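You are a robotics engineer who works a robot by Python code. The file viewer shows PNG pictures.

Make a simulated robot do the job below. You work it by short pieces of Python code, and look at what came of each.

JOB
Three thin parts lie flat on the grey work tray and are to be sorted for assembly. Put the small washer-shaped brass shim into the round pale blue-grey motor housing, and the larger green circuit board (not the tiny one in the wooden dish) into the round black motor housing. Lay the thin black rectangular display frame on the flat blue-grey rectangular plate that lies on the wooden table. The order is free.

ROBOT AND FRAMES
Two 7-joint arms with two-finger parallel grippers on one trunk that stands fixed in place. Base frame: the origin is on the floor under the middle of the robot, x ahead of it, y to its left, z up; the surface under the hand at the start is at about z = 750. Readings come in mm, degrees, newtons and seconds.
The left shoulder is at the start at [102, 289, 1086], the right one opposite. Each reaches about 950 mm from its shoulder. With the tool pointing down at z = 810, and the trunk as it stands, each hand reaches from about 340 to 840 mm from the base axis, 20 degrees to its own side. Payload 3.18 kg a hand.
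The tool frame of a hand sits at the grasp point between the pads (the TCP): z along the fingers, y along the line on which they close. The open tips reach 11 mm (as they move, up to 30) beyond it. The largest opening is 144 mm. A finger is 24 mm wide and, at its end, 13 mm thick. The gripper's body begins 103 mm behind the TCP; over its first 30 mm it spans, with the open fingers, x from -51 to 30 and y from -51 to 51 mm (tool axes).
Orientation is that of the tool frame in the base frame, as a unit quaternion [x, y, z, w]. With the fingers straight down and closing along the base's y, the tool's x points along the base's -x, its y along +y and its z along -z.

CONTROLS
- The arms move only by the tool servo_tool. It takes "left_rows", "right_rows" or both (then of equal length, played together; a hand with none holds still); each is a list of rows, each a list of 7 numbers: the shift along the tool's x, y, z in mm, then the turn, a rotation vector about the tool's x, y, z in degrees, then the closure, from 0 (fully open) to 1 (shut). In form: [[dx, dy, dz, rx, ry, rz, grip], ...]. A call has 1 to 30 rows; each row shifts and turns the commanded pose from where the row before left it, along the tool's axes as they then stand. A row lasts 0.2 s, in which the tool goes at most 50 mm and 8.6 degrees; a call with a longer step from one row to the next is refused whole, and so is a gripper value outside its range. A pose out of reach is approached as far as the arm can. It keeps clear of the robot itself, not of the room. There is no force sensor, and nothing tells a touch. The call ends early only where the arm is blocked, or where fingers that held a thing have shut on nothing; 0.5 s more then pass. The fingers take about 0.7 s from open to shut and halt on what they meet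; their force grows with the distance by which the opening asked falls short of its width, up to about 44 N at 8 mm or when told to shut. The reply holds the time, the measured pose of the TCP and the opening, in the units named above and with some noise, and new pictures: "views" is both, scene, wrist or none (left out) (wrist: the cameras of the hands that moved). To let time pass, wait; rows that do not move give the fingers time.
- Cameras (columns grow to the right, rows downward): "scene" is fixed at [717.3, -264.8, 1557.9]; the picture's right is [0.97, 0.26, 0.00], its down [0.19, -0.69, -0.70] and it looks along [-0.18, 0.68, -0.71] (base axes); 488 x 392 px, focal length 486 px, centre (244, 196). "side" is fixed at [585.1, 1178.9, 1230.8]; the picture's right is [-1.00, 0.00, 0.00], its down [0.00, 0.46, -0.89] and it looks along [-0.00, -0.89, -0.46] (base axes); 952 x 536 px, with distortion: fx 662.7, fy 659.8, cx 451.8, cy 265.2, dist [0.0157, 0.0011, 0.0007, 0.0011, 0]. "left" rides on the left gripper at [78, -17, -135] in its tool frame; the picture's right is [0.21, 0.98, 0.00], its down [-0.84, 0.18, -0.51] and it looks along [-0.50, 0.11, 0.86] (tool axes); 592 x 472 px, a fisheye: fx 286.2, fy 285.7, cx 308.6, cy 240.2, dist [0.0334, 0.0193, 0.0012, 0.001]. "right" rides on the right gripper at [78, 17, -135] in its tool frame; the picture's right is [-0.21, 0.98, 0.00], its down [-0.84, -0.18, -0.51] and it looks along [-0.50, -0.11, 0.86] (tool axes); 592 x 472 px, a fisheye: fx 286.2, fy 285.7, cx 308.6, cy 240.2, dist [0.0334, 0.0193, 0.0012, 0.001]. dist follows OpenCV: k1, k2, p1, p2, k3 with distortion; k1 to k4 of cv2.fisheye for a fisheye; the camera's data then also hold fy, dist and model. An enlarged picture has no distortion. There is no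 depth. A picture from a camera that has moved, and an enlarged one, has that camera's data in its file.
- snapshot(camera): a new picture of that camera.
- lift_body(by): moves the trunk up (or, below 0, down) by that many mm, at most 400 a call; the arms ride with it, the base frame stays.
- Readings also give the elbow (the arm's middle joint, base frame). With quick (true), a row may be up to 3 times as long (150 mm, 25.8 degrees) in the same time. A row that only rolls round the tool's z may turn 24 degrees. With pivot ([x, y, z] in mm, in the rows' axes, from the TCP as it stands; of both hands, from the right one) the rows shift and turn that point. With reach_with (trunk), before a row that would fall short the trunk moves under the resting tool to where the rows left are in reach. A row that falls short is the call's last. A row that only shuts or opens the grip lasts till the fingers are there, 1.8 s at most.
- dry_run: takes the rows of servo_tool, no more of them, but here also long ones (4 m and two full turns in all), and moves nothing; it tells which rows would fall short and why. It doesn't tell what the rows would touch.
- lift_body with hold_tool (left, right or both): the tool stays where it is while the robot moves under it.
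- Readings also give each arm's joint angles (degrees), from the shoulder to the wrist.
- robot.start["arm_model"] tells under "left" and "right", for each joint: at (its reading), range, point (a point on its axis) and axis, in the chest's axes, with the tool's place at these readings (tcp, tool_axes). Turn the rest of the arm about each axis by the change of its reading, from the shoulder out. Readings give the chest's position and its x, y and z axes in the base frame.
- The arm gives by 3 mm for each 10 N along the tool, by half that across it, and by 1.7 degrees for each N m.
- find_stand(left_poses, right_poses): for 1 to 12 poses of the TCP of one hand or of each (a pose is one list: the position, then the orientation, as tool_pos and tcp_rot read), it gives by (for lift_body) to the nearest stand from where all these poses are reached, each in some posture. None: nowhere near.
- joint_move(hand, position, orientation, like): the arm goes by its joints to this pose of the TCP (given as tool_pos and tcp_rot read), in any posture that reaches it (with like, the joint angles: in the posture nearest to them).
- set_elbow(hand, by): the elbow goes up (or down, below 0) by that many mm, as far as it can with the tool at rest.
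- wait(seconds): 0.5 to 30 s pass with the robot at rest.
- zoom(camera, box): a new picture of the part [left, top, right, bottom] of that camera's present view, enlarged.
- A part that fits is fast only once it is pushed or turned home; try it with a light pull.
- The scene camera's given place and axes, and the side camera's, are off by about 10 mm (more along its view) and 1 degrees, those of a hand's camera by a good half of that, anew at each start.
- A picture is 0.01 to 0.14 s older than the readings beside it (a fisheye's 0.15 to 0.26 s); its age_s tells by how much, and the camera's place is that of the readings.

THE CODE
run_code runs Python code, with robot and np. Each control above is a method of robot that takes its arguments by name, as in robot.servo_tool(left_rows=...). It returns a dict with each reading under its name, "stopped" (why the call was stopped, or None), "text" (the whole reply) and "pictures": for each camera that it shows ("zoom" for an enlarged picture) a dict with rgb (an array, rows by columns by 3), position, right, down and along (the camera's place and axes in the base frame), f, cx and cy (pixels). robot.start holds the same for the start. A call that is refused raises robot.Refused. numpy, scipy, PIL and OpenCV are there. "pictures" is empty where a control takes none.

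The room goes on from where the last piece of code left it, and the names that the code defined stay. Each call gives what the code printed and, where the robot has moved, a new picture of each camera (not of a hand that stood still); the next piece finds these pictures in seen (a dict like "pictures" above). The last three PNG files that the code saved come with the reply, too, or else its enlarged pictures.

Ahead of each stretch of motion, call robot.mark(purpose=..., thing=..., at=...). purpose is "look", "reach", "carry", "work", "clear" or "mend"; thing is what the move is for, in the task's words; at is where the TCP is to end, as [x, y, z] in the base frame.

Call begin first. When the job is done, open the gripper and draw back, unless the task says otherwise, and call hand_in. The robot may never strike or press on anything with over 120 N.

Request:
begin()

```text
The code runs in /workdir/runs/start0.
t: 0.0
left_tool_pos: [476.9, 492.5, 1006.0]
left_tcp_rot: [0.0, 1.0, 0.0, 0.0]
left_gripper_width: 144.1
left_joint angles: [116.1, 77.5, -75.1, 108.6, 163.9, -150.7, 96.4]
left_elbow: [206.3, 636.8, 1116.2]
right_tool_pos: [495.3, 6.8, 1045.3]
right_tcp_rot: [0.0, 1.0, 0.001, 0.0]
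right_gripper_width: 143.8
right_joint angles: [137.6, 9.7, -96.0, 91.3, -92.4, 108.9, -135.3]
right_elbow: [408.6, -318.5, 1282.7]
trunk travel left (down, up): [-170.0, 199.0]
chest position: [83.1, -0.5, 1092.3]
chest axes: [[0.9679, 0.0, -0.2512], [0.0, 1.0, 0.0], [0.2512, 0.0, 0.9679]]
at 0 s; pictures: scene, right, left, side
```

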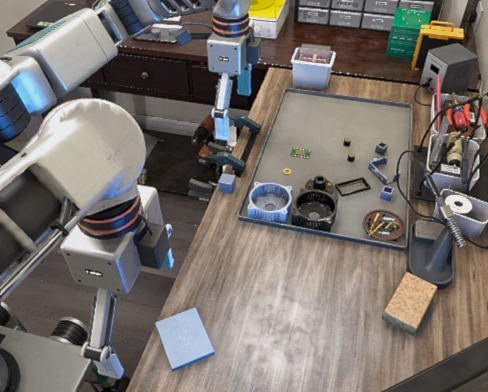

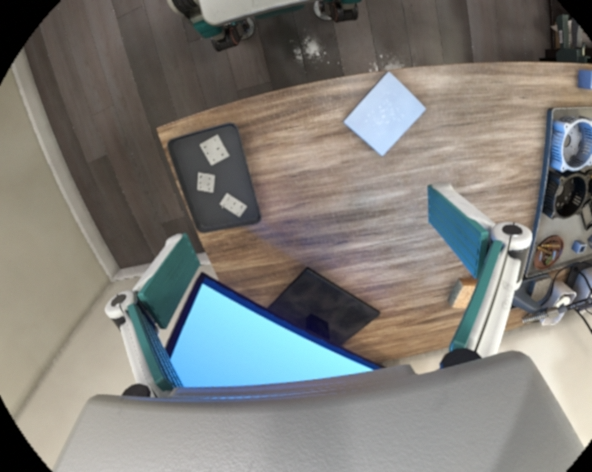

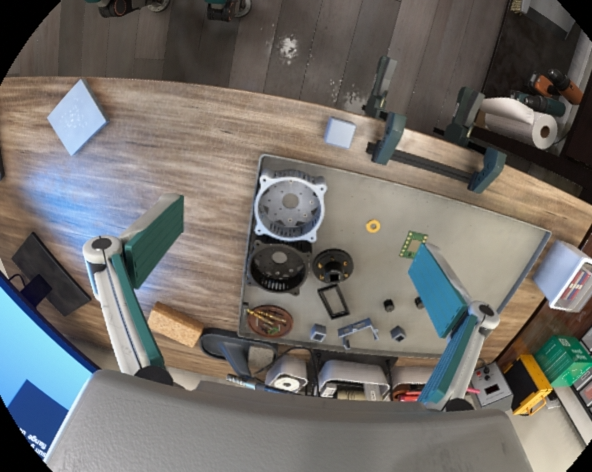

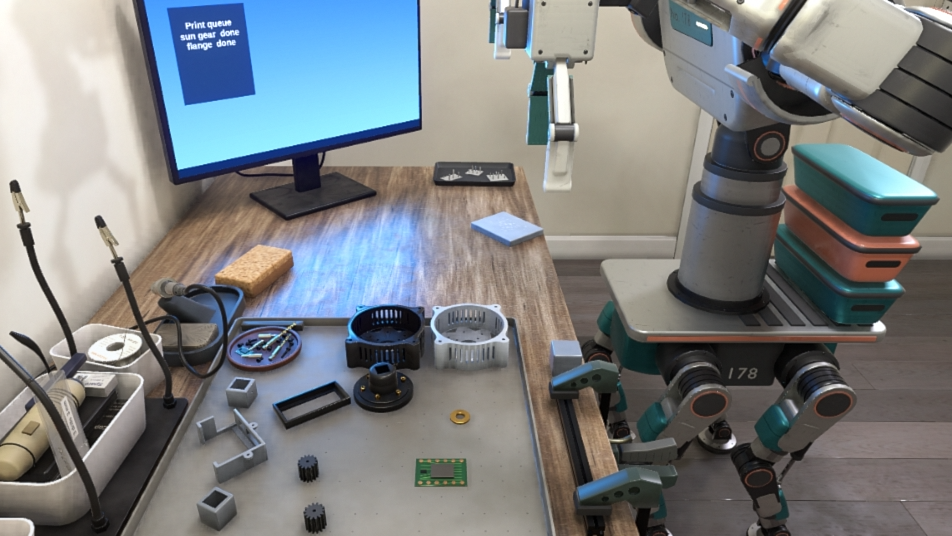

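```python
from PIL import Image
import json
print(robot.start.keys())
print(robot.start['arm_model'])
for k,v in robot.start['pictures'].items():
    print(k,{a:b for a,b in v.items() if a!='rgb'})
Z={}
def zm(cam,box,name):
    r=robot.zoom(camera=cam,box=box)
    p=r['pictures']['zoom']
    Z[name]=p
    Image.fromarray(p['rgb']).save(name+'.png')
    print(name,p['rgb'].shape,{a:b for a,b in p.items() if a!='rgb'})
    return p
zm('side',[250,280,550,510],'s1')
zm('scene',[235,130,395,250],'c1')
zm('left',[235,150,455,350],'l1')
```

```text
dict_keys(['stopped', 'text', 't', 'left_tool_pos', 'left_tcp_rot', 'left_gripper_width', 'left_joint angles', 'left_elbow', 'right_tool_pos', 'right_tcp_rot', 'right_gripper_width', 'right_joint angles', 'right_elbow', 'trunk travel left (down, up)', 'chest position', 'chest axes', 'pictures', 'arm_model'])
{'left': {'at': [116.07, 77.48, -75.07, 108.65, 163.86, -150.68, 96.36], 'range': [[-66.0, 170.0], [-23.0, 147.0], [-147.0, 147.0], [2.0, 144.0], [-164.0, 164.0], [-164.0, 164.0], [-172.0, 172.0]], 'point': [[20.0, 215.6, 0.0], [20.0, 288.6, 0.0], [41.3, 395.2, 10.4], [113.9, 637.4, 54.9], [195.1, 609.3, 126.7], [339.7, 492.6, 259.6], [353.6, 492.6, 206.4]], 'axis': [[0.0, -1.0, 0.0], [-0.4395, 0.0, 0.8982], [-0.1948, -0.9762, -0.0953], [0.6506, -0.0559, -0.7573], [-0.6332, 0.5107, -0.5816], [-0.9588, 0.0954, 0.2676], [-0.2515, 0.0002, 0.9679]], 'slides': [False, False, False, False, False, False, False], 'tcp': [402.9, 492.6, 16.7], 'tool_axes': [[-0.9679, -0.0008, -0.2515], [-0.0007, 1.0, -0.0004], [0.2515, -0.0002, -0.9679]]}, 'right': {'at': [137.65, 9.71, -95.98, 91.28, -92.42, 108.88, -135.3], 'range': [[-66.0, 170.0], [-23.0, 147.0], [-147.0, 147.0], [2.0, 144.0], [-164.0, 164.0], [-164.0, 164.0], [-172.0, 172.0]], 'point':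 [[20.0, -215.6, 0.0], [20.0, -288.6, 0.0], [92.5, -307.0, 79.5], [267.7, -319.3, 266.8], [307.4, -218.1, 293.7], [347.4, 6.6, 302.3], [361.2, 6.6, 249.1]], 'axis': [[0.0, -1.0, 0.0], [0.739, 0.0, -0.6737], [0.664, -0.1687, 0.7284], [-0.7232, 0.1026, 0.683], [0.1752, 0.9838, 0.0376], [-0.464, 0.6154, -0.6372], [0.2512, -0.0001, -0.9679]], 'slides': [False, False, False, False, False, False, False], 'tcp': [410.5, 6.6, 59.3], 'tool_axes': [[-0.9679, -0.0002, -0.2512], [-0.0001, 1.0, -0.0001], [0.2512, -0.0001, -0.9679]]}}
scene {'position': array([ 717.3, -264.8, 1557.9]), 'right': array([0.9655, 0.2603, 0.    ]), 'down': array([ 0.1853, -0.6872, -0.7024]), 'along': array([-0.1829,  0.6782, -0.7118]), 'f': 486.0, 'cx': 244.0, 'cy': 196.0, 'age_s': 0.115}
right {'position': array([ 416.8,   22. , 1180.2]), 'right': array([ 2.079e-01,  9.781e-01, -3.000e-04]), 'down': array([ 0.8432, -0.1792,  0.5068]), 'along': array([ 0.4957, -0.1056, -0.8621]), 'f': 286.2, 'cx': 308.6, 'cy': 240.2, 'fy': 285.7, 'dist': array([0.0334, 0.0193, 0.0012, 0.001 ]), 'model': 'fisheye', 'age_s': 0.158}
left {'position': array([ 400.8,  476.1, 1141.4]), 'right': array([-2.090e-01,  9.779e-01,  3.000e-04]), 'down': array([0.8429, 0.1801, 0.507 ]), 'along': array([ 0.4958,  0.1063, -0.8619]), 'f': 286.2, 'cx': 308.6, 'cy': 240.2, 'fy': 285.7, 'dist': array([0.0334, 0.0193, 0.0012, 0.001 ]), 'model': 'fisheye', 'age_s': 0.195}
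side {'position': array([ 585.1, 1178.9, 1230.8]), 'right': array([-1.    ,  0.0032,  0.    ]), 'down': array([ 0.0015,  0.4613, -0.8872]), 'along': array([-0.0028, -0.8872, -0.4613]), 'f': 662.7, 'cx': 451.8, 'cy': 265.2, 'fy': 659.8, 'dist': array([0.0157, 0.0011, 0.0007, 0.0011, 0.    ]), 'model': 'radial', 'age_s': 0.103}
s1 (537, 952, 3) {'position': array([ 585.1, 1178.9, 1230.8]), 'right': array([-1.    ,  0.0032,  0.    ]), 'down': array([ 0.0015,  0.4613, -0.8872]), 'along': array([-0.0028, -0.8872, -0.4613]), 'f': 1543.8, 'cx': 596.5, 'cy': -34.6, 'age_s': 0.103}
c1 (392, 488, 3) {'position': array([ 717.3, -264.8, 1557.9]), 'right': array([0.9655, 0.2603, 0.    ]), 'down': array([ 0.1853, -0.6872, -0.7024]), 'along': array([-0.1829,  0.6782, -0.7118]), 'f': 1482.2, 'cx': 27.5, 'cy': 214.3, 'age_s': 0.115}
l1 (592, 592, 3) {'position': array([ 400.8,  476.1, 1141.4]), 'right': array([-2.090e-01,  9.779e-01,  3.000e-04]), 'down': array([0.8429, 0.1801, 0.507 ]), 'along': array([ 0.4958,  0.1063, -0.8619]), 'f': 690.9, 'cx': 189.6, 'cy': 266.9, 'age_s': 0.195}
at 0 s; pictures: s1.png, c1.png, l1.png
```

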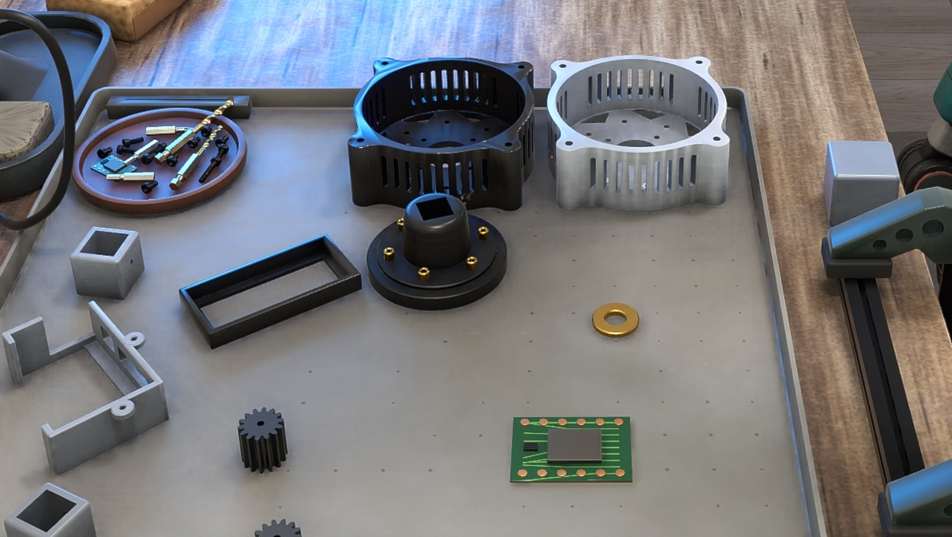

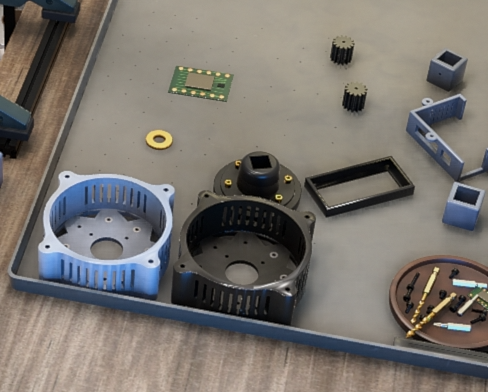

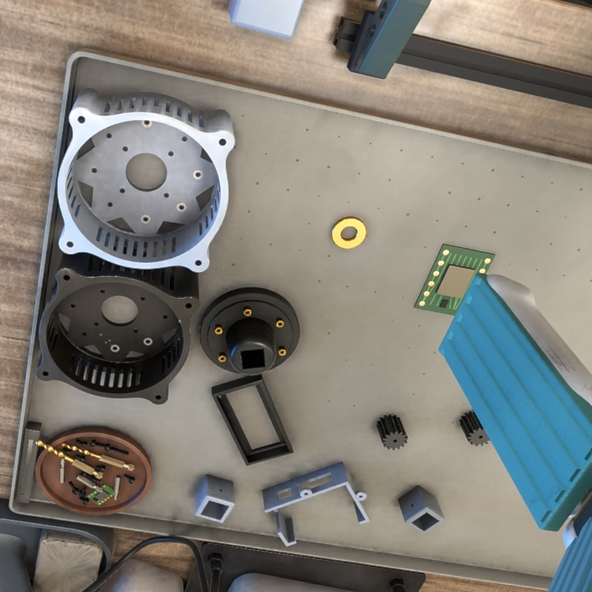

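```python
import cv2
from scipy.spatial.transform import Rotation as Rot
def ray(p,u,v):
    fy=p.get('fy',p['f'])
    K=np.array([[p['f'],0,p['cx']],[0,fy,p['cy']],[0,0,1.]])
    if p.get('model')=='fisheye':
        x,y=cv2.fisheye.undistortPoints(np.array([[[u,v]]],float),K,np.array(p['dist'],float)).ravel()
    elif p.get('model')=='radial':
        x,y=cv2.undistortPoints(np.array([[[u,v]]],float),K,np.array(p['dist'],float)).ravel()
    else:
        x,y=(u-p['cx'])/p['f'],(v-p['cy'])/fy
    d=np.array(p['right'])*x+np.array(p['down'])*y+np.array(p['along'])
    return np.array(p['position'],float),d/np.linalg.norm(d)
def onz(p,u,v,z):
    o,d=ray(p,u,v); return o+d*(z-o[2])/d[2]
def proj(p,X):
    X=np.array(X,float)-p['position']
    c=np.array([X@p['right'],X@p['down'],X@p['along']])
    fy=p.get('fy',p['f'])
    K=np.array([[p['f'],0,p['cx']],[0,fy,p['cy']],[0,0,1.]])
    if p.get('model')=='fisheye':
        return cv2.fisheye.projectPoints(c.reshape(1,1,3),np.zeros(3),np.zeros(3),K,np.array(p['dist'],float))[0].ravel()
    if p.get('model')=='radial':
        return cv2.projectPoints(c.reshape(1,1,3),np.zeros(3),np.zeros(3),K,np.array(p['dist'],float))[0].ravel()
    return np.array([p['cx']+p['f']*c[0]/c[2],p['cy']+fy*c[1]/c[2]])
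def tri(obs):
    A=np.zeros((3,3));b=np.zeros(3);R=[]
    for p,u,v in obs:
        o,d=ray(p,u,v);M=np.eye(3)-np.outer(d,d);A+=M;b+=M@o;R.append((M,o))
    X=np.linalg.solve(A,b)
    return X.round(1),[round(float(np.linalg.norm(M@(X-o))),1) for M,o in R]
np.set_printoptions(suppress=True,precision=3,linewidth=150)
print('shim',tri([(Z['s1'],615.5,318),(Z['c1'],159,139),(Z['l1'],349.5,233)]))
print('pcb',tri([(Z['s1'],572,449),(Z['c1'],201,83)]))
zm('side',[400,395,500,495],'s2')
zm('side',[262,370,362,440],'s3')
zm('side',[455,195,555,260],'s4')
```

```text
shim (array([581.3, 616.9, 750.5]), [7.2, 8.6, 2.4])
pcb (array([601.8, 694.7, 747.9]), [7.9, 7.9])
s2 (537, 952, 3) {'position': array([ 585.1, 1178.9, 1230.8]), 'right': array([-1.   ,  0.003,  0.   ]), 'down': array([ 0.002,  0.461, -0.887]), 'along': array([-0.003, -0.887, -0.461]), 'f': 3555.1, 'cx': 485.7, 'cy': -698.4, 'age_s': 0.103}
s3 (537, 952, 3) {'position': array([ 585.1, 1178.9, 1230.8]), 'right': array([-1.   ,  0.003,  0.   ]), 'down': array([ 0.002,  0.461, -0.887]), 'along': array([-0.003, -0.887, -0.461]), 'f': 5063.1, 'cx': 1542.9, 'cy': -802.6, 'age_s': 0.103}
s4 (537, 952, 3) {'position': array([ 585.1, 1178.9, 1230.8]), 'right': array([-1.   ,  0.003,  0.   ]), 'down': array([ 0.002,  0.461, -0.887]), 'along': array([-0.003, -0.887, -0.461]), 'f': 5450.6, 'cx': 38.8, 'cy': 579.7, 'age_s': 0.103}
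at 0 s; pictures: s2.png, s3.png, s4.png
```

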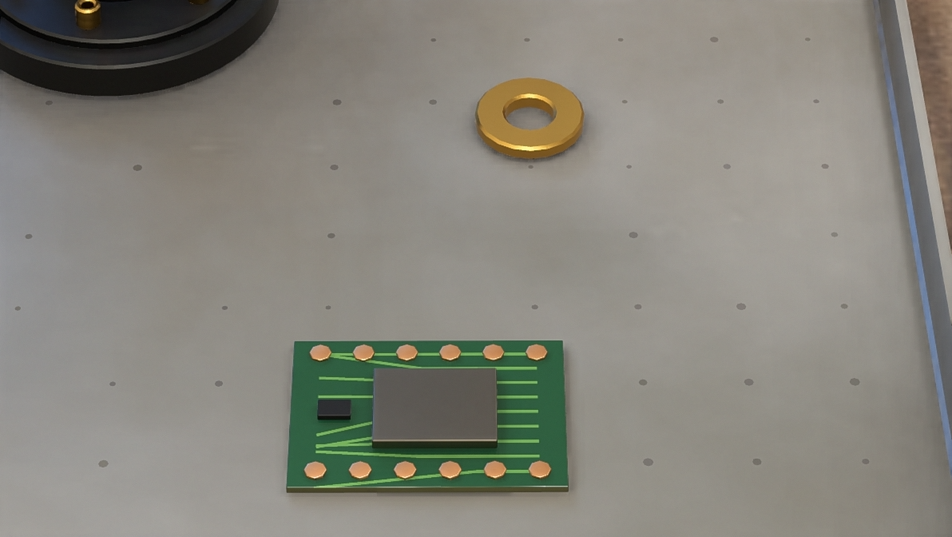

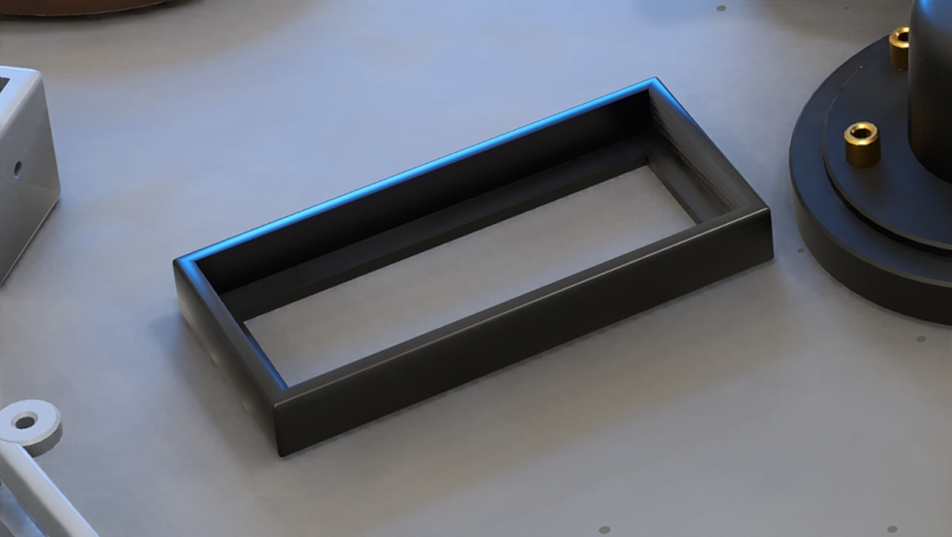

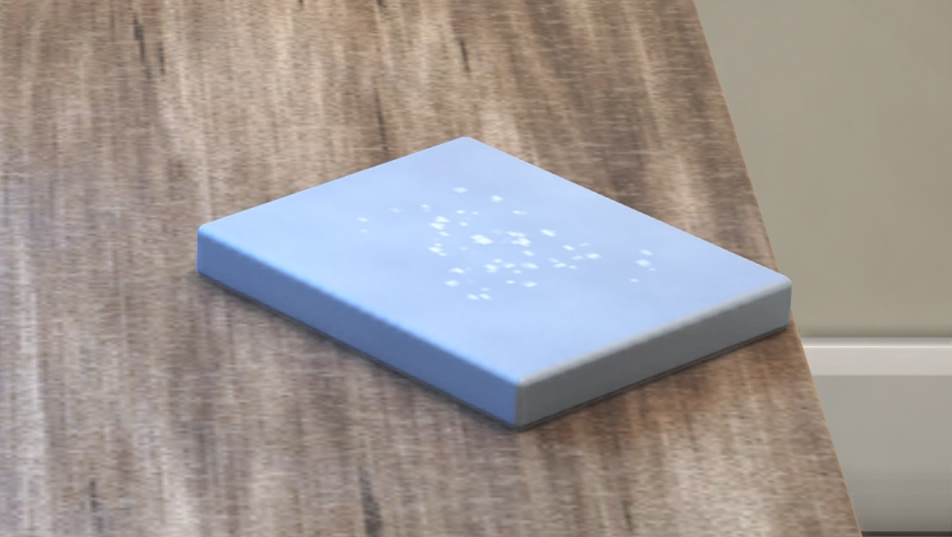

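```python
zm('left',[350,195,440,285],'l2')
zm('left',[295,255,375,335],'l3')
zm('left',[240,170,340,300],'l4')
```

```text
l2 (592, 592, 3) {'position': array([ 400.8,  476.1, 1141.4]), 'right': array([-0.209,  0.978,  0.   ]), 'down': array([0.843, 0.18 , 0.507]), 'along': array([ 0.496,  0.106, -0.862]), 'f': 1701.0, 'cx': -247.9, 'cy': 297.4, 'age_s': 0.195}
l3 (592, 592, 3) {'position': array([ 400.8,  476.1, 1141.4]), 'right': array([-0.209,  0.978,  0.   ]), 'down': array([0.843, 0.18 , 0.507]), 'along': array([ 0.496,  0.106, -0.862]), 'f': 1992.6, 'cx': 101.7, 'cy': -103.5, 'age_s': 0.195}
l4 (592, 592, 3) {'position': array([ 400.8,  476.1, 1141.4]), 'right': array([-0.209,  0.978,  0.   ]), 'down': array([0.843, 0.18 , 0.507]), 'along': array([ 0.496,  0.106, -0.862]), 'f': 1258.4, 'cx': 381.5, 'cy': 320.3, 'age_s': 0.195}
at 0 s; pictures: l2.png, l3.png, l4.png
```

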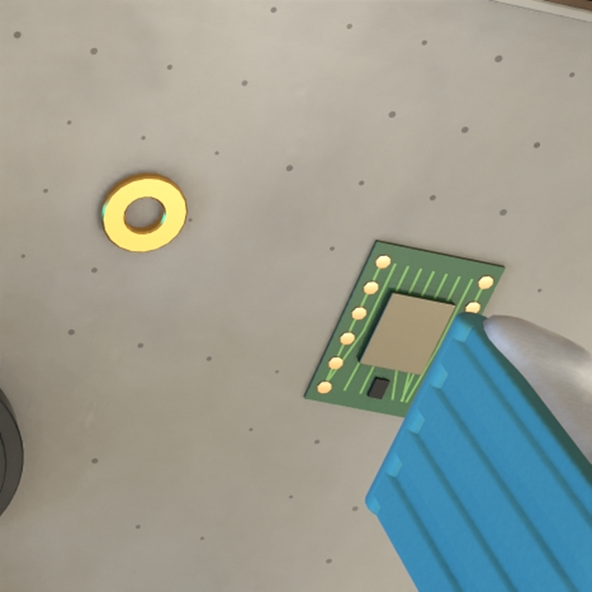

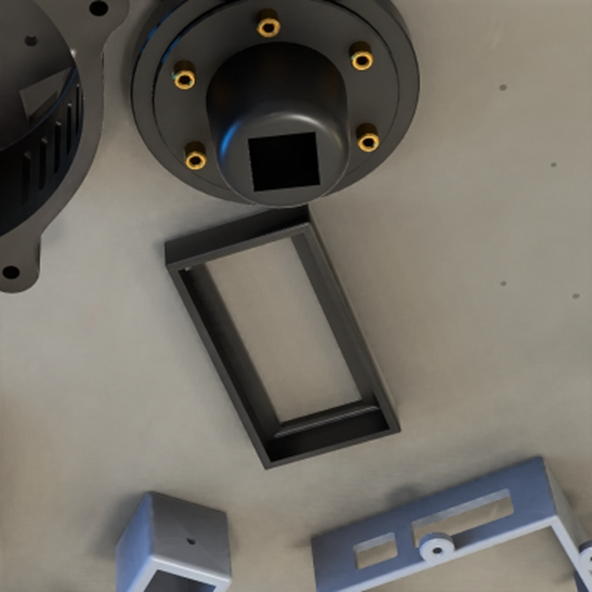

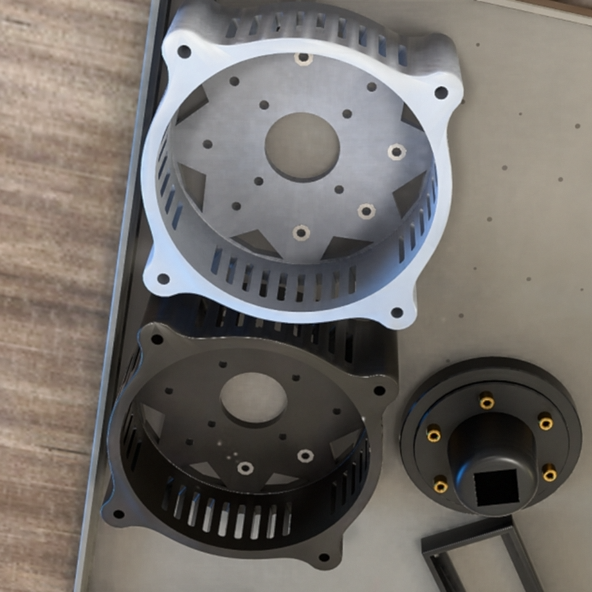

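```python
zm('left',[30,70,125,165],'l5')
zm('right',[335,62,435,162],'r1')
zm('scene',[140,295,230,380],'c2')
```

```text
l5 (592, 592, 3) {'position': array([ 400.8,  476.1, 1141.4]), 'right': array([-0.209,  0.978,  0.   ]), 'down': array([0.843, 0.18 , 0.507]), 'along': array([ 0.496,  0.106, -0.862]), 'f': 732.1, 'cx': 1139.3, 'cy': 756.8, 'age_s': 0.195}
r1 (592, 592, 3) {'position': array([ 416.8,   22. , 1180.2]), 'right': array([ 0.208,  0.978, -0.   ]), 'down': array([ 0.843, -0.179,  0.507]), 'along': array([ 0.496, -0.106, -0.862]), 'f': 1251.2, 'cx': -97.4, 'cy': 942.9, 'age_s': 0.158}
c2 (392, 488, 3) {'position': array([ 717.3, -264.8, 1557.9]), 'right': array([0.966, 0.26 , 0.   ]), 'down': array([ 0.185, -0.687, -0.702]), 'along': array([-0.183,  0.678, -0.712]), 'f': 2241.1, 'cx': 516.1, 'cy': -456.6, 'age_s': 0.115}
at 0 s; pictures: l5.png, r1.png, c2.png
```

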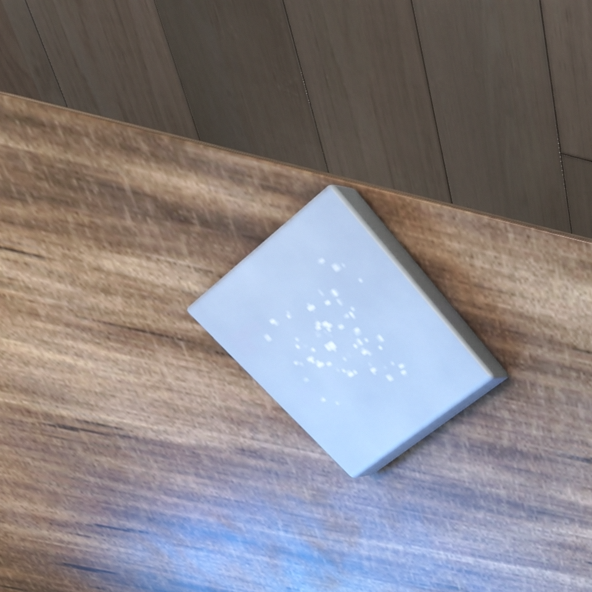

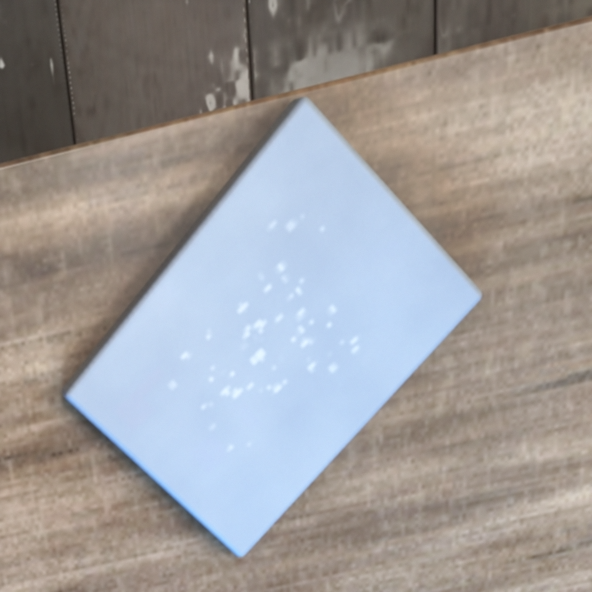

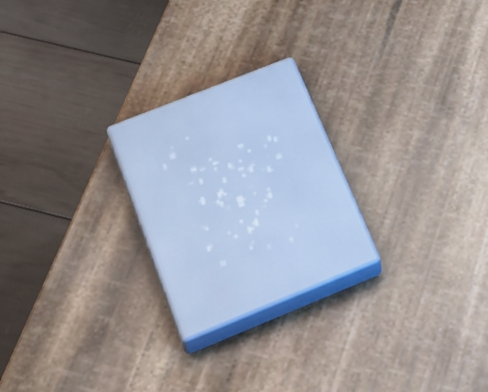

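```python
zm('side',[340,295,520,380],'s5')
zm('side',[510,50,610,200],'s6')
zm('scene',[195,70,270,150],'c3')
```

```text
s5 (537, 952, 3) {'position': array([ 585.1, 1178.9, 1230.8]), 'right': array([-1.   ,  0.003,  0.   ]), 'down': array([ 0.002,  0.461, -0.887]), 'along': array([-0.003, -0.887, -0.461]), 'f': 3505.9, 'cx': 591.3, 'cy': -115.5, 'age_s': 0.103}
s6 (537, 952, 3) {'position': array([ 585.1, 1178.9, 1230.8]), 'right': array([-1.   ,  0.003,  0.   ]), 'down': array([ 0.002,  0.461, -0.887]), 'along': array([-0.003, -0.887, -0.461]), 'f': 2363.5, 'cx': 90.9, 'cy': 769.9, 'age_s': 0.103}
c3 (392, 488, 3) {'position': array([ 717.3, -264.8, 1557.9]), 'right': array([0.966, 0.26 , 0.   ]), 'down': array([ 0.185, -0.687, -0.702]), 'along': array([-0.183,  0.678, -0.712]), 'f': 2381.2, 'cx': 300.4, 'cy': 617.4, 'age_s': 0.115}
at 0 s; pictures: s5.png, s6.png, c3.png
```

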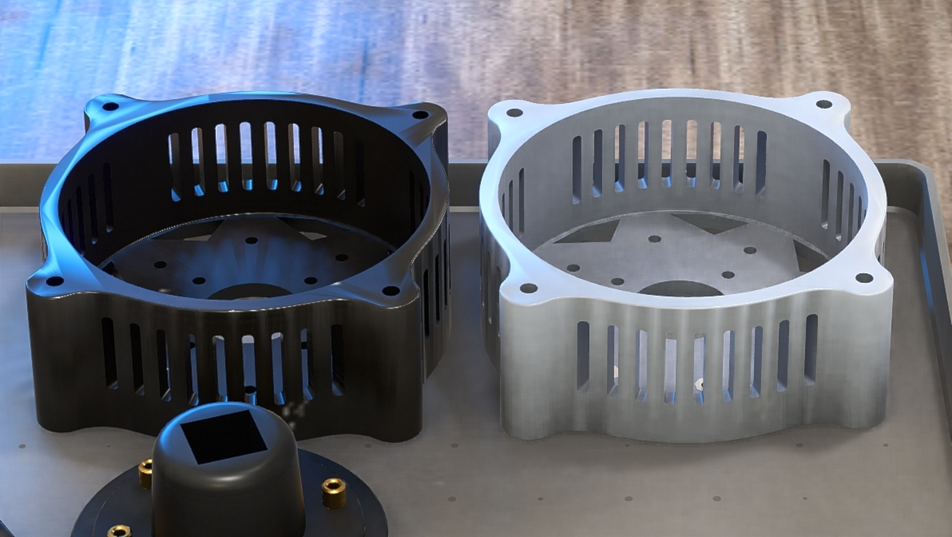

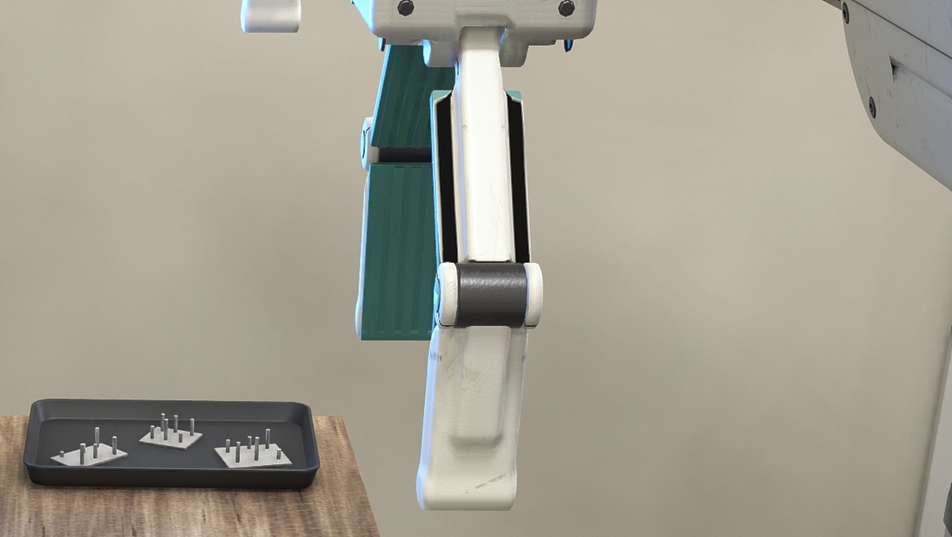

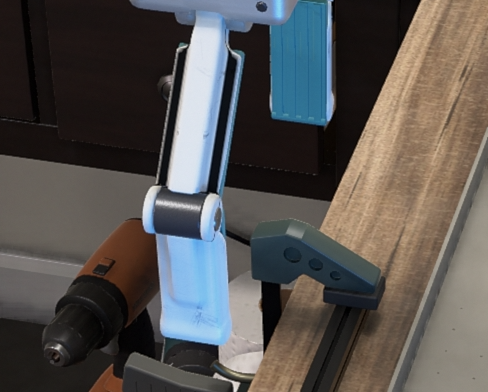

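```python
zm('scene',[243,165,343,240],'c4')
zm('scene',[260,130,341,195],'c5')
zm('scene',[310,150,391,215],'c6')
```

```text
c4 (392, 488, 3) {'position': array([ 717.3, -264.8, 1557.9]), 'right': array([0.966, 0.26 , 0.   ]), 'down': array([ 0.185, -0.687, -0.702]), 'along': array([-0.183,  0.678, -0.712]), 'f': 2371.5, 'cx': 4.9, 'cy': 164.3, 'age_s': 0.115}
c5 (392, 488, 3) {'position': array([ 717.3, -264.8, 1557.9]), 'right': array([0.966, 0.26 , 0.   ]), 'down': array([ 0.185, -0.687, -0.702]), 'along': array([-0.183,  0.678, -0.712]), 'f': 2927.8, 'cx': -96.4, 'cy': 397.8, 'age_s': 0.115}
c6 (392, 488, 3) {'position': array([ 717.3, -264.8, 1557.9]), 'right': array([0.966, 0.26 , 0.   ]), 'down': array([ 0.185, -0.687, -0.702]), 'along': array([-0.183,  0.678, -0.712]), 'f': 2927.8, 'cx': -397.6, 'cy': 277.3, 'age_s': 0.115}
at 0 s; pictures: c4.png, c5.png, c6.png
```

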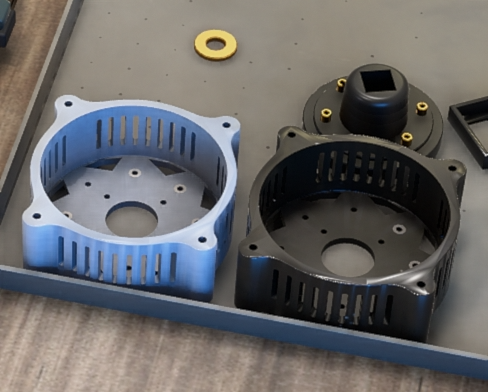

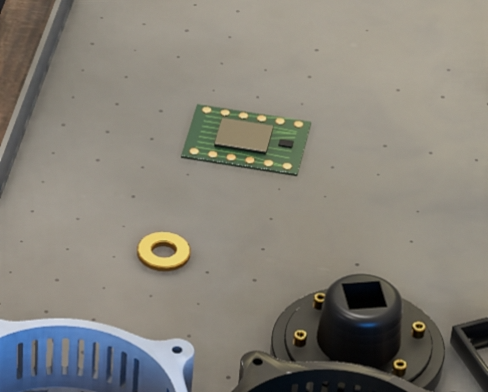

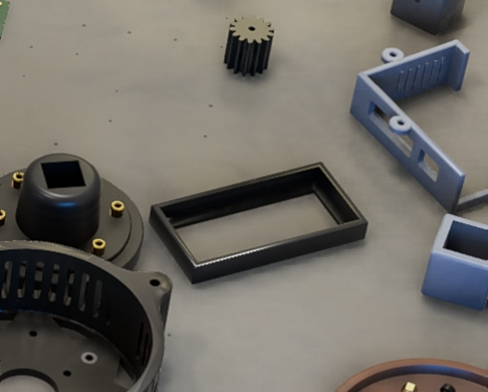

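```python
from scipy.optimize import least_squares
OBS={
'pA':[('s5',824,104),('c4',37,216),('l4',184,52)],
'pB':[('s5',864,278),('c4',68,104),('l4',441,93)],
'pC':[('s5',528.5,288),('c4',226,125),('l4',397.5,312.5)],
'pD':[('s5',514,112.5),('c4',202,239.5),('l4',163.5,279)],
'bA':[('s5',420,115),('c4',253,247),('l4',157,340)],
'bB':[('s5',391,291),('c4',291,134),('l4',379.5,391)],
'bC':[('s5',54.5,281),('c4',453,168),('l4',324,559)],
'bD':[('s5',111,106.5),('c4',421.5,284.5),('l4',119,514)],
'shim':[('s2',530,112.5),('c5',163.5,248),('l2',144.5,215.5)],
'g1':[('s2',562.5,340.5),('c5',181,155.5),('l2',376.5,240.5)],
'g2':[('s2',568.5,486.5),('c5',197,104),('l2',505,266)],
'g3':[('s2',286.5,487.5),('c5',311,121)],
'g4':[('s2',294.5,341),('c5',298,174),('l2',304.5,397)],
'f1':[('s3',655,77),('c6',193,267),('l3',166,266)],
'f2':[('s3',770,208),('c6',151,206),('l3',310,222)],
'f3':[('s3',276,404),('c6',322,162),('l3',401,431)],
'f4':[('s3',173,262),('c6',368,221),('l3',266,469)],
'q1':[('s4',792,279),('l5',331,183),('r1',305,95),('c2',106,128)],
'q2':[('s4',520,382),('l5',495,378),('r1',483,295),('c2',292,56)],
'q3':[('s4',197,230),('l5',353,478),('r1',242,558),('c2',381,260)],
'q4':[('s4',466,135),('l5',186,310),('r1',66,397),('c2',184,341)],
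'spot':[('s4',481,239.5),('l5',330.5,346.5),('r1',258,356.5),('c2',241,201.5)],
't1':[('s6',362,340)],
't2':[('c3',272,118),('l2',462,313)],
't3':[('c3',326,125),('l2',365,502)],
}
KNOWN={'t1':([488.4,420.5,995],1.2),'t2':([465.4,564.5,995],1.2),'t3':([488.4,564.5,995],1.2)}
FLAT=[['pA','pB','pC','pD'],['bA','bB','bC','bD'],['g1','g2','g3','g4'],['f1','f2','f3','f4'],['q1','q2','q3','q4','spot']]
CAM={'s':0,'c':1,'l':2,'r':3}
def corr(p,e):
    R=np.array([p['right'],p['down'],p['along']]).T
    u,_,vt=np.linalg.svd(R);R=u@vt
    R2=R@Rot.from_rotvec(np.radians(e[3:6])).as_matrix()
    q=dict(p);q['position']=p['position']+R@e[:3];q['right'],q['down'],q['along']=R2.T
    return q
def BA(verbose=True):
    names=list(OBS)
    X0=[np.array(KNOWN[n][0],float) if n in KNOWN else tri([(Z[a],u,v) for a,u,v in OBS[n]])[0] for n in names]
    def res(x):
        E=x[:24].reshape(4,6);P=dict(zip(names,x[24:].reshape(-1,3)));r=[]
        C={}
        for n in names:
            for a,u,v in OBS[n]:
                if a not in C:C[a]=corr(Z[a],E[CAM[a[0]]])
                s=np.hypot(1.0,Z[a]['f']*(0.0007 if a[0] in 'lr' else 0.0002))
                r+=list((proj(C[a],P[n])-[u,v])/s)
            if n in KNOWN:r+=list((P[n]-KNOWN[n][0])/KNOWN[n][1])
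        for g in FLAT:
            z=np.array([P[n][2] for n in g]);r+=list((z-z.mean())/0.15)
        for i in range(4):
            k=1 if i<2 else .55
            r+=list(E[i]/(k*np.array([6,6,10,.6,.6,.6])))
        return np.array(r)
    s=least_squares(res,np.r_[np.zeros(24),np.ravel(X0)])
    E=s.x[:24].reshape(4,6);P=dict(zip(names,s.x[24:].reshape(-1,3)))
    sd=np.sqrt(np.diag(np.linalg.inv(s.jac.T@s.jac)))
    if verbose:
        print('cost',s.cost,len(s.fun)-len(s.x));print(E)
        for i,n in enumerate(names):print(n,P[n].round(1),sd[24+3*i:27+3*i].round(1),[(a,(proj(corr(Z[a],E[CAM[a[0]]]),P[n])-[u,v]).round(1).tolist()) for a,u,v in OBS[n]])
    return E,P
E,P=BA()
```

```text
cost 23.420735403281174 105
[[ 0.174  0.368  0.359 -0.075  0.317 -0.04 ]
 [-7.966  2.072 -4.451  0.567 -0.544  0.591]
 [ 1.373 -4.644 -1.274  0.174  0.359 -0.356]
 [ 1.856  1.69   0.817 -0.107  0.189  0.298]]
pA [521.3 447.1 788.4] [0.9 1.  1.5] [('s5', [-0.3, -0.1]), ('c4', [-0.2, 0.1]), ('l4', [0.2, -0.3])]
pB [517.2 522.3 788.3] [0.8 1.  1.5] [('s5', [-0.1, -0.5]), ('c4', [0.3, -0.3]), ('l4', [0.3, -0.4])]
pC [592.4 526.4 788.4] [1.  1.  1.5] [('s5', [0.2, 0.1]), ('c4', [0.3, -0.0]), ('l4', [-0.2, 0.1])]
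pD [596.5 451.1 788.4] [1.  1.1 1.5] [('s5', [0.3, 0.3]), ('c4', [0.3, 0.3]), ('l4', [-0.1, 0.1])]
bA [619.3 452.2 788.5] [1.1 1.1 1.5] [('s5', [-0.0, -0.3]), ('c4', [0.1, 0.1]), ('l4', [0.3, -0.1])]
bB [623.1 527.5 788.5] [1.1 1.1 1.5] [('s5', [0.1, -0.3]), ('c4', [0.4, 0.3]), ('l4', [0.6, -0.1])]
bC [698.6 523.5 788.6] [1.4 1.2 1.5] [('s5', [-0.4, 0.0]), ('c4', [-0.3, 0.3]), ('l4', [0.3, -0.7])]
bD [694.5 448.2 788.5] [1.4 1.2 1.5] [('s5', [-0.2, 0.1]), ('c4', [-0.8, -0.1]), ('l4', [-0.2, 0.6])]
shim [570.2 619.2 754.2] [1.  1.2 1.7] [('s2', [-0.3, -0.2]), ('c5', [0.2, 0.2]), ('l2', [0.6, -0.8])]
g1 [565.2 681.1 752.4] [1.1 1.4 1.7] [('s2', [-0.1, -0.1]), ('c5', [-0.1, -0.1]), ('l2', [0.1, -0.0])]
g2 [565.1 716.9 752.3] [1.1 1.5 1.7] [('s2', [-0.0, -0.1]), ('c5', [-0.2, -0.4]), ('l2', [-0.0, 0.2])]
g3 [615.1 717.  752.4] [1.3 1.5 1.7] [('s2', [0.0, 0.1]), ('c5', [0.1, 0.3])]
g4 [615.2 681.1 752.4] [1.2 1.4 1.7] [('s2', [-0.2, 0.3]), ('c5', [-0.8, -0.1]), ('l2', [-0.5, 0.4])]
f1 [712.  564.2 760.7] [1.5 1.3 1.7] [('s3', [1.1, 0.2]), ('c6', [1.9, 0.3]), ('l3', [0.1, -0.2])]
f2 [690.9 595.  760.7] [1.4 1.3 1.7] [('s3', [-0.0, 0.1]), ('c6', [0.0, -0.9]), ('l3', [-0.9, -0.1])]
f3 [753.5 637.  760.7] [1.7 1.4 1.7] [('s3', [-0.4, 0.4]), ('c6', [-1.0, -0.4]), ('l3', [-1.3, 0.2])]
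f4 [774.5 606.6 760.7] [1.8 1.4 1.7] [('s3', [0.3, -0.2]), ('c6', [0.2, 0.3]), ('l3', [0.8, 0.7])]
q1 [417.6 140.9 759.8] [1.4 2.2 1.8] [('s4', [1.4, -0.4]), ('l5', [-0.7, 0.5]), ('r1', [-0.2, 0.7]), ('c2', [0.6, -0.8])]
q2 [479.2 191.1 759.8] [1.3 2.  1.8] [('s4', [-0.3, 0.0]), ('l5', [-1.4, -0.6]), ('r1', [1.4, 0.4]), ('c2', [0.2, -0.1])]
q3 [541.6 114.3 759.7] [1.5 2.3 1.8] [('s4', [-0.6, -2.6]), ('l5', [0.1, 0.5]), ('r1', [0.5, -0.5]), ('c2', [-0.6, -0.6])]
q4 [480.4  64.3 759.8] [1.5 2.6 1.8] [('s4', [-0.7, 0.3]), ('l5', [-0.0, 0.2]), ('r1', [-0.1, -0.7]), ('c2', [-0.1, 0.1])]
spot [481.5 122.9 760.1] [1.4 2.3 1.8] [('s4', [0.2, 2.9]), ('l5', [1.7, -0.3]), ('r1', [-1.5, 0.1]), ('c2', [-0.3, 1.3])]
t1 [488.6 420.5 995.1] [0.8 1.2 0.9] [('s6', [0.1, 0.0])]
t2 [465.2 564.7 994.9] [0.7 0.8 0.8] [('c3', [0.0, -0.1]), ('l2', [-0.1, 0.0])]
t3 [489.  564.3 995.2] [0.7 0.8 0.8] [('c3', [-0.2, 0.2]), ('l2', [0.1, -0.0])]
at 0 s; pictures: none, as the robot has not moved
```

```python
def C(a):return corr(Z[a],E[CAM[a[0]]])
def ortho(a,cx,cy,z,half=55,sc=8,grid=10):
    p=C(a);n=int(2*half*sc)
    xs=cx+(np.arange(n)+.5)/sc-half; ys=cy+half-(np.arange(n)+.5)/sc
    X,Y=np.meshgrid(xs,ys);W=np.stack([X,Y,np.full_like(X,z)],-1)-p['position']
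    d=W@p['along'];u=p['cx']+p['f']*(W@p['right'])/d-.5;v=p['cy']+p['f']*(W@p['down'])/d-.5
    im=cv2.remap(p['rgb'],u.astype('f4'),v.astype('f4'),cv2.INTER_CUBIC)
    return im
pc=np.mean([P[k] for k in['pA','pB','pC','pD']],0);bc=np.mean([P[k] for k in['bA','bB','bC','bD']],0)
print(pc,bc)
print('hole',tri([(C('l4'),302.5,147.5),(C('c4'),132,220)]))
print('floor hole',tri([(C('l4'),397,152),(C('c4'),134.5,173.5)]),tri([(C('l4'),347,114),(C('c4'),106.5,197)]),tri([(C('l4'),207.5,144.5),(C('s5'),655,239)]))
def circ(im,rs,half=55,sc=8):
    im=im.copy()
    for r in rs:cv2.circle(im,(half*sc,half*sc),int(r*sc),(255,0,0),1)
    return im
Image.fromarray(circ(ortho('l4',pc[0],pc[1],754.5),[12.5,30,43])).save('o1.png')
Image.fromarray(circ(ortho('l4',pc[0],pc[1],788.4),[43,48])).save('o2.png')
print('shim',np.linalg.norm(onz(C('s2'),476,117,753)-onz(C('s2'),584,117,753)))
# heights
for nm,a,top,(u,v) in [('frame','s3',P['f3'],(281,457)),('pcb','s2',P['g3'],(287,492.5)),('plate','s4',P['q2'],(519,429))]:
    zs=np.arange(740,760,.05);e=[np.linalg.norm(proj(C(a),[top[0],top[1],z])-[u,v]) for z in zs];print(nm,zs[np.argmin(e)],min(e))
zm('scene',[370,60,488,260],'c7')
```

```text
[556.865 486.744 788.374] [658.883 487.844 788.537]
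hole (array([557. , 486.8, 754.9]), [0.1, 0.1])
floor hole (array([551.5, 517.3, 755.1]), [0.2, 0.2]) (array([542.1, 498.5, 755.2]), [0.2, 0.2]) (array([562.3, 456.3, 755.4]), [0.1, 0.1])
shim 21.7802516133161
frame 751.3999999999896 2.229390265136753
pcb 751.1999999999898 0.3044833595630033
plate 749.2999999999915 1.5771714425425643
c7 (392, 488, 3) {'position': array([ 717.3, -264.8, 1557.9]), 'right': array([0.966, 0.26 , 0.   ]), 'down': array([ 0.185, -0.687, -0.702]), 'along': array([-0.183,  0.678, -0.712]), 'f': 952.5, 'cx': 9.8, 'cy': 266.6, 'age_s': 0.115}
at 0 s; pictures: o1.png, o2.png, c7.png
```

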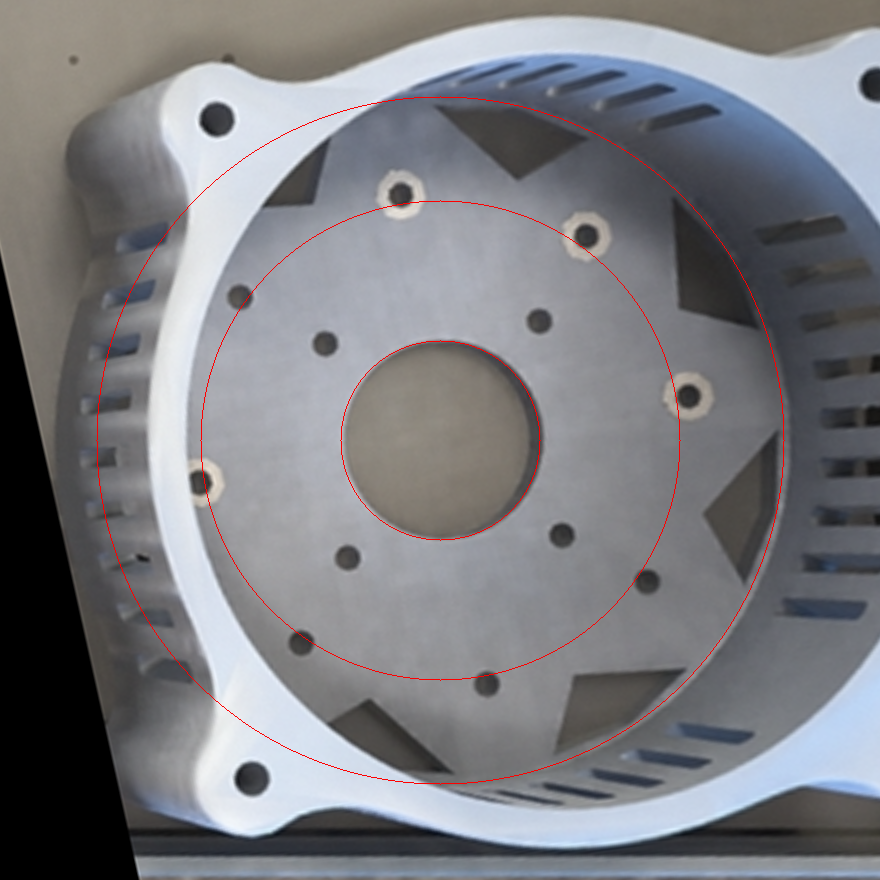

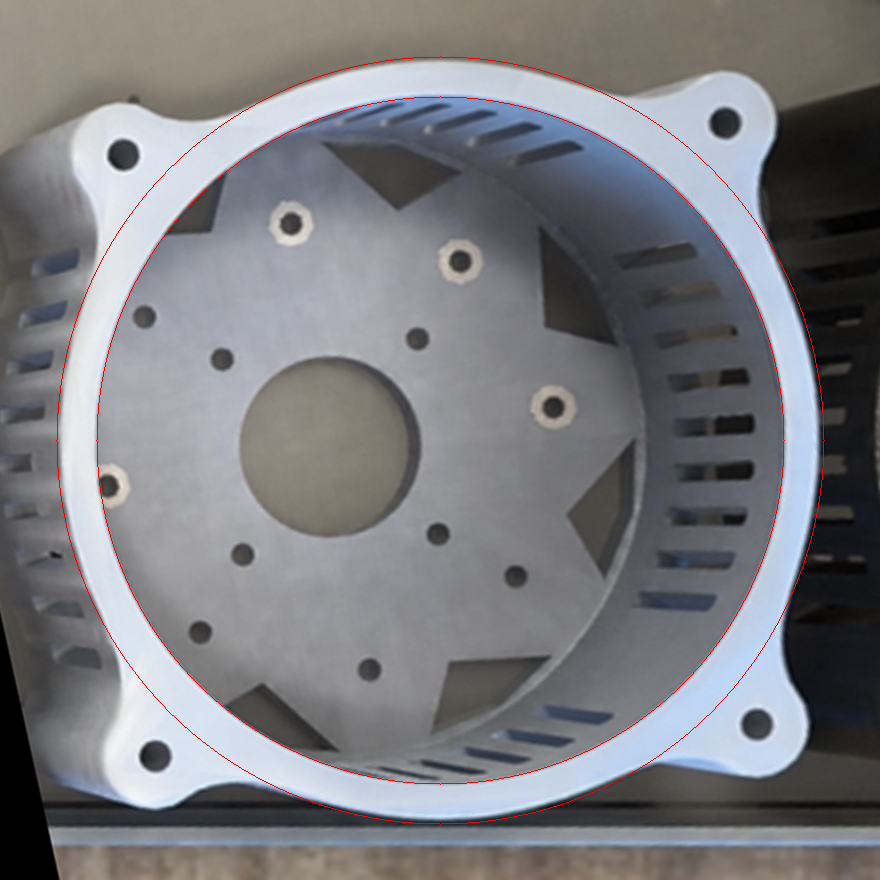

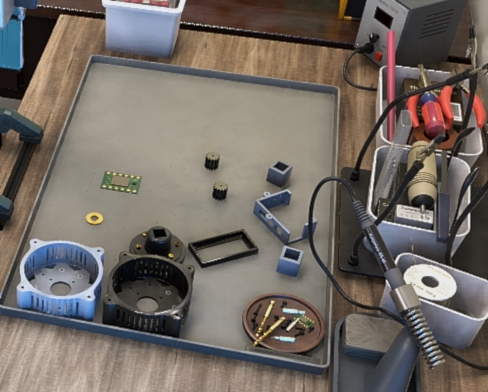

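```python
R0=Rot.from_quat([0,1,0,0])
def ori(yaw):return Rot.from_euler('z',yaw,degrees=True)*R0
S={'p':np.array(robot.start['left_tool_pos'],float),'R':Rot.from_quat(robot.start['left_tcp_rot']),'g':0.0}
def G(w):return float(np.clip(1-w/144.,0,1))
def rows_for(poses):
    p,R=S['p'],S['R'];rows=[]
    for q,Q,g in poses:
        rows.append([*R.inv().apply(np.array(q)-p),*np.degrees((R.inv()*Q).as_rotvec()),g]);p,R=np.array(q,float),Q
    return [[float(x) for x in r] for r in rows]
def path(wps,yaw=None,g=None,step=38,blend=25,n=None,gspan=(0,1),rspan=(0,1)):
    pts=[S['p']]+[np.array(w,float) for w in wps];D=[pts[0]]
    for a,b,c in zip(pts,pts[1:],pts[2:]):
        la,lc=np.linalg.norm(a-b),np.linalg.norm(c-b)
        A=b+(a-b)/la*min(blend,la/2);B=b+(c-b)/lc*min(blend,lc/2)
        D+=[(1-t)**2*A+2*t*(1-t)*b+t*t*B for t in np.linspace(0,1,12)]
    D=np.array(D+[pts[-1]]);L=np.r_[0,np.cumsum(np.linalg.norm(np.diff(D,axis=0),axis=1))]
    Q=S['R'] if yaw is None else ori(yaw);rv=(S['R'].inv()*Q).as_rotvec();g=S['g'] if g is None else g
    if n is None:n=int(max(3,np.ceil(1.5*L[-1]/step),np.ceil(1.5*np.degrees(np.linalg.norm(rv))/8.0/(rspan[1]-rspan[0]))))
    out=[]
    for i in range(1,n+1):
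        t=i/n;s=t*t*(3-2*t);f=lambda sp:float(np.clip((s-sp[0])/(sp[1]-sp[0]),0,1))
        out.append((np.array([np.interp(s*L[-1],L,D[:,k]) for k in range(3)]),S['R']*Rot.from_rotvec(rv*f(rspan)),S['g']+(g-S['g'])*f(gspan)))
    return out
LOG=[]
def go(poses,**kw):
    r=robot.servo_tool(left_rows=rows_for(poses),**kw)
    S['p'],S['R'],S['g']=np.array(poses[-1][0],float),poses[-1][1],poses[-1][2];LOG.append(r)
    print('stopped',r['stopped'],'t',r['t'],'cmd',S['p'].round(1),'meas',r['left_tool_pos'],'rot err',np.degrees((Rot.from_quat(r['left_tcp_rot'])*S['R'].inv()).as_rotvec()).round(2),'w',r['left_gripper_width'],'J',r['left_joint angles'],'elbow',r['left_elbow'])
    return r
tour=[([566,619,825],ori(0),.7),([566,619,780],ori(0),.7),([566,619,840],ori(0),.7),([572,487,840],ori(0),.7),([572,487,785],ori(0),.7),([572,487,840],ori(0),.7),([590,699,830],ori(0),.7),([590,699,780],ori(0),.7),([590,699,850],ori(0),.7),([659,488,850],ori(0),.7),([659,488,785],ori(0),.7),([659,488,850],ori(0),.7),([733,600,840],ori(34),.7),([733,600,782],ori(34),.7),([733,600,860],ori(34),.7),([480,128,860],ori(-51),.7),([480,128,790],ori(-51),.7)]
print(robot.dry_run(left_rows=rows_for(tour))['text'])
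robot.mark(purpose='reach',thing='brass shim',at=[566.5,619.2,781])
r=go(path([[566.5,619.2,880],[566.5,619.2,815]],yaw=0,g=G(36),blend=60,gspan=(0,.8)))
```

```text
left hand would fall short: row 16, 17 (row 16: the arm would meet the other arm; short by 30.0 mm and 5.0 degrees; the last pose is in reach with the trunk moved by -50.0 mm; with reach_with the robot looks for a place from which the rows are in reach)
stopped None t 2.6 cmd [566.5 619.2 815. ] meas [568.4, 618.8, 816.1] rot err [0. 0. 0.] w 35.5 J [90.0, 73.8, -73.9, 81.6, 122.1, -111.6, 43.6] elbow [231.6, 628.3, 1060.1]
at 3 s; pictures: scene, left, side
```

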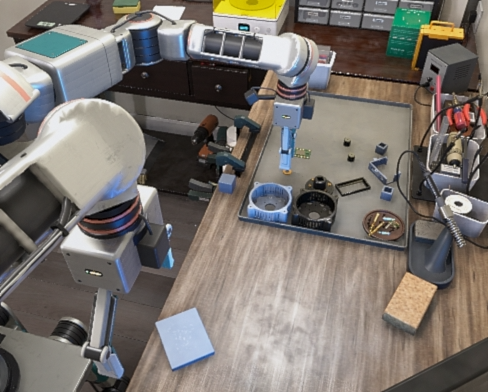

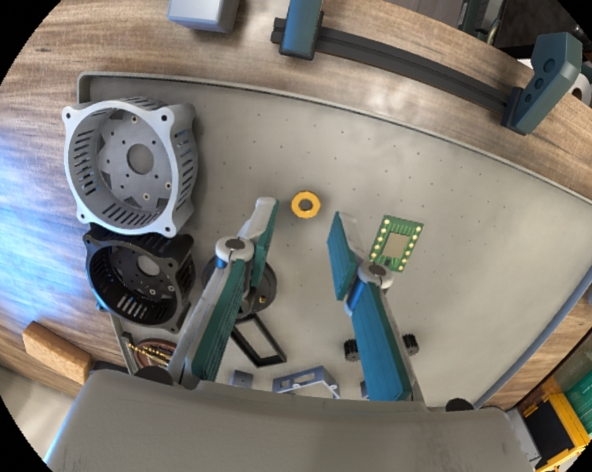

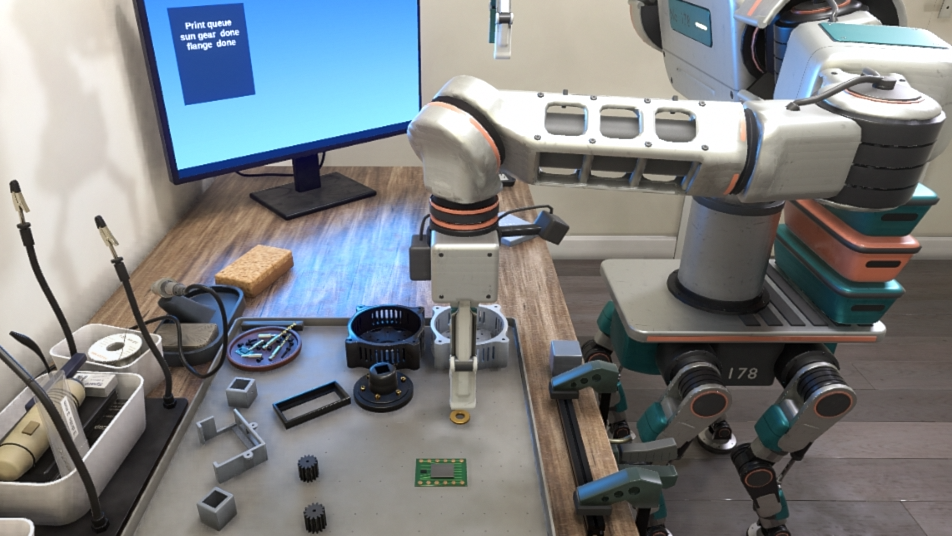

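```python
rs=[robot.snapshot(camera='left') for i in range(12)]
print(rs[0]['text'])
A=np.array([r['pictures']['left']['position'] for r in rs]);print(A.mean(0),A.std(0))
A=np.array([r['pictures']['left']['along'] for r in rs]);print(A.mean(0),A.std(0))
print(LOG[-1]['text'])
zm('left',[245,170,365,290],'l6')
zm('side',[415,350,515,440],'s7')
zm('scene',[247,120,328,185],'c8')
```

```text
taken
[492.7 603.  950.6] [0. 0. 0.]
[ 0.495  0.106 -0.863] [0. 0. 0.]
t: 2.6
left_tool_pos: [568.4, 618.8, 816.1]
left_tcp_rot: [0.0, 1.0, 0.0, 0.0]
left_gripper_width: 35.5
left_joint angles: [90.0, 73.8, -73.9, 81.6, 122.1, -111.6, 43.6]
left_elbow: [231.6, 628.3, 1060.1]
right_tool_pos: [495.3, 6.8, 1045.4]
right_tcp_rot: [0.0, 1.0, 0.001, 0.0]
right_gripper_width: 143.8
right_joint angles: [137.9, 9.7, -95.9, 91.3, -92.4, 109.0, -135.3]
right_elbow: [410.2, -319.0, 1282.1]
left joints allow a turn about the tool's z of: [220.0, -130.0]
trunk travel left (down, up): [-170.0, 199.0]
chest position: [83.6, -0.0, 1089.4]
chest axes: [[0.9672, 0.0, -0.2541], [0.0, 1.0, 0.0], [0.2541, 0.0, 0.9672]]
l6 (592, 592, 3) {'position': array([492.7, 603. , 950.6]), 'right': array([-0.209,  0.978,  0.001]), 'down': array([0.844, 0.18 , 0.506]), 'along': array([ 0.494,  0.106, -0.863]), 'f': 1367.5, 'cx': 313.8, 'cy': 347.4, 'age_s': 0.177}
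s7 (537, 952, 3) {'position': array([ 585.1, 1178.9, 1230.8]), 'right': array([-1.   ,  0.003,  0.   ]), 'down': array([ 0.002,  0.461, -0.887]), 'along': array([-0.003, -0.887, -0.461]), 'f': 3942.1, 'cx': 397.7, 'cy': -506.1, 'age_s': 0.118}
c8 (392, 488, 3) {'position': array([ 717.3, -264.8, 1557.9]), 'right': array([0.966, 0.26 , 0.   ]), 'down': array([ 0.185, -0.687, -0.702]), 'along': array([-0.183,  0.678, -0.712]), 'f': 2927.8, 'cx': -18.1, 'cy': 458.1, 'age_s': 0.097}
at 3 s; pictures: l6.png, s7.png, c8.png
```

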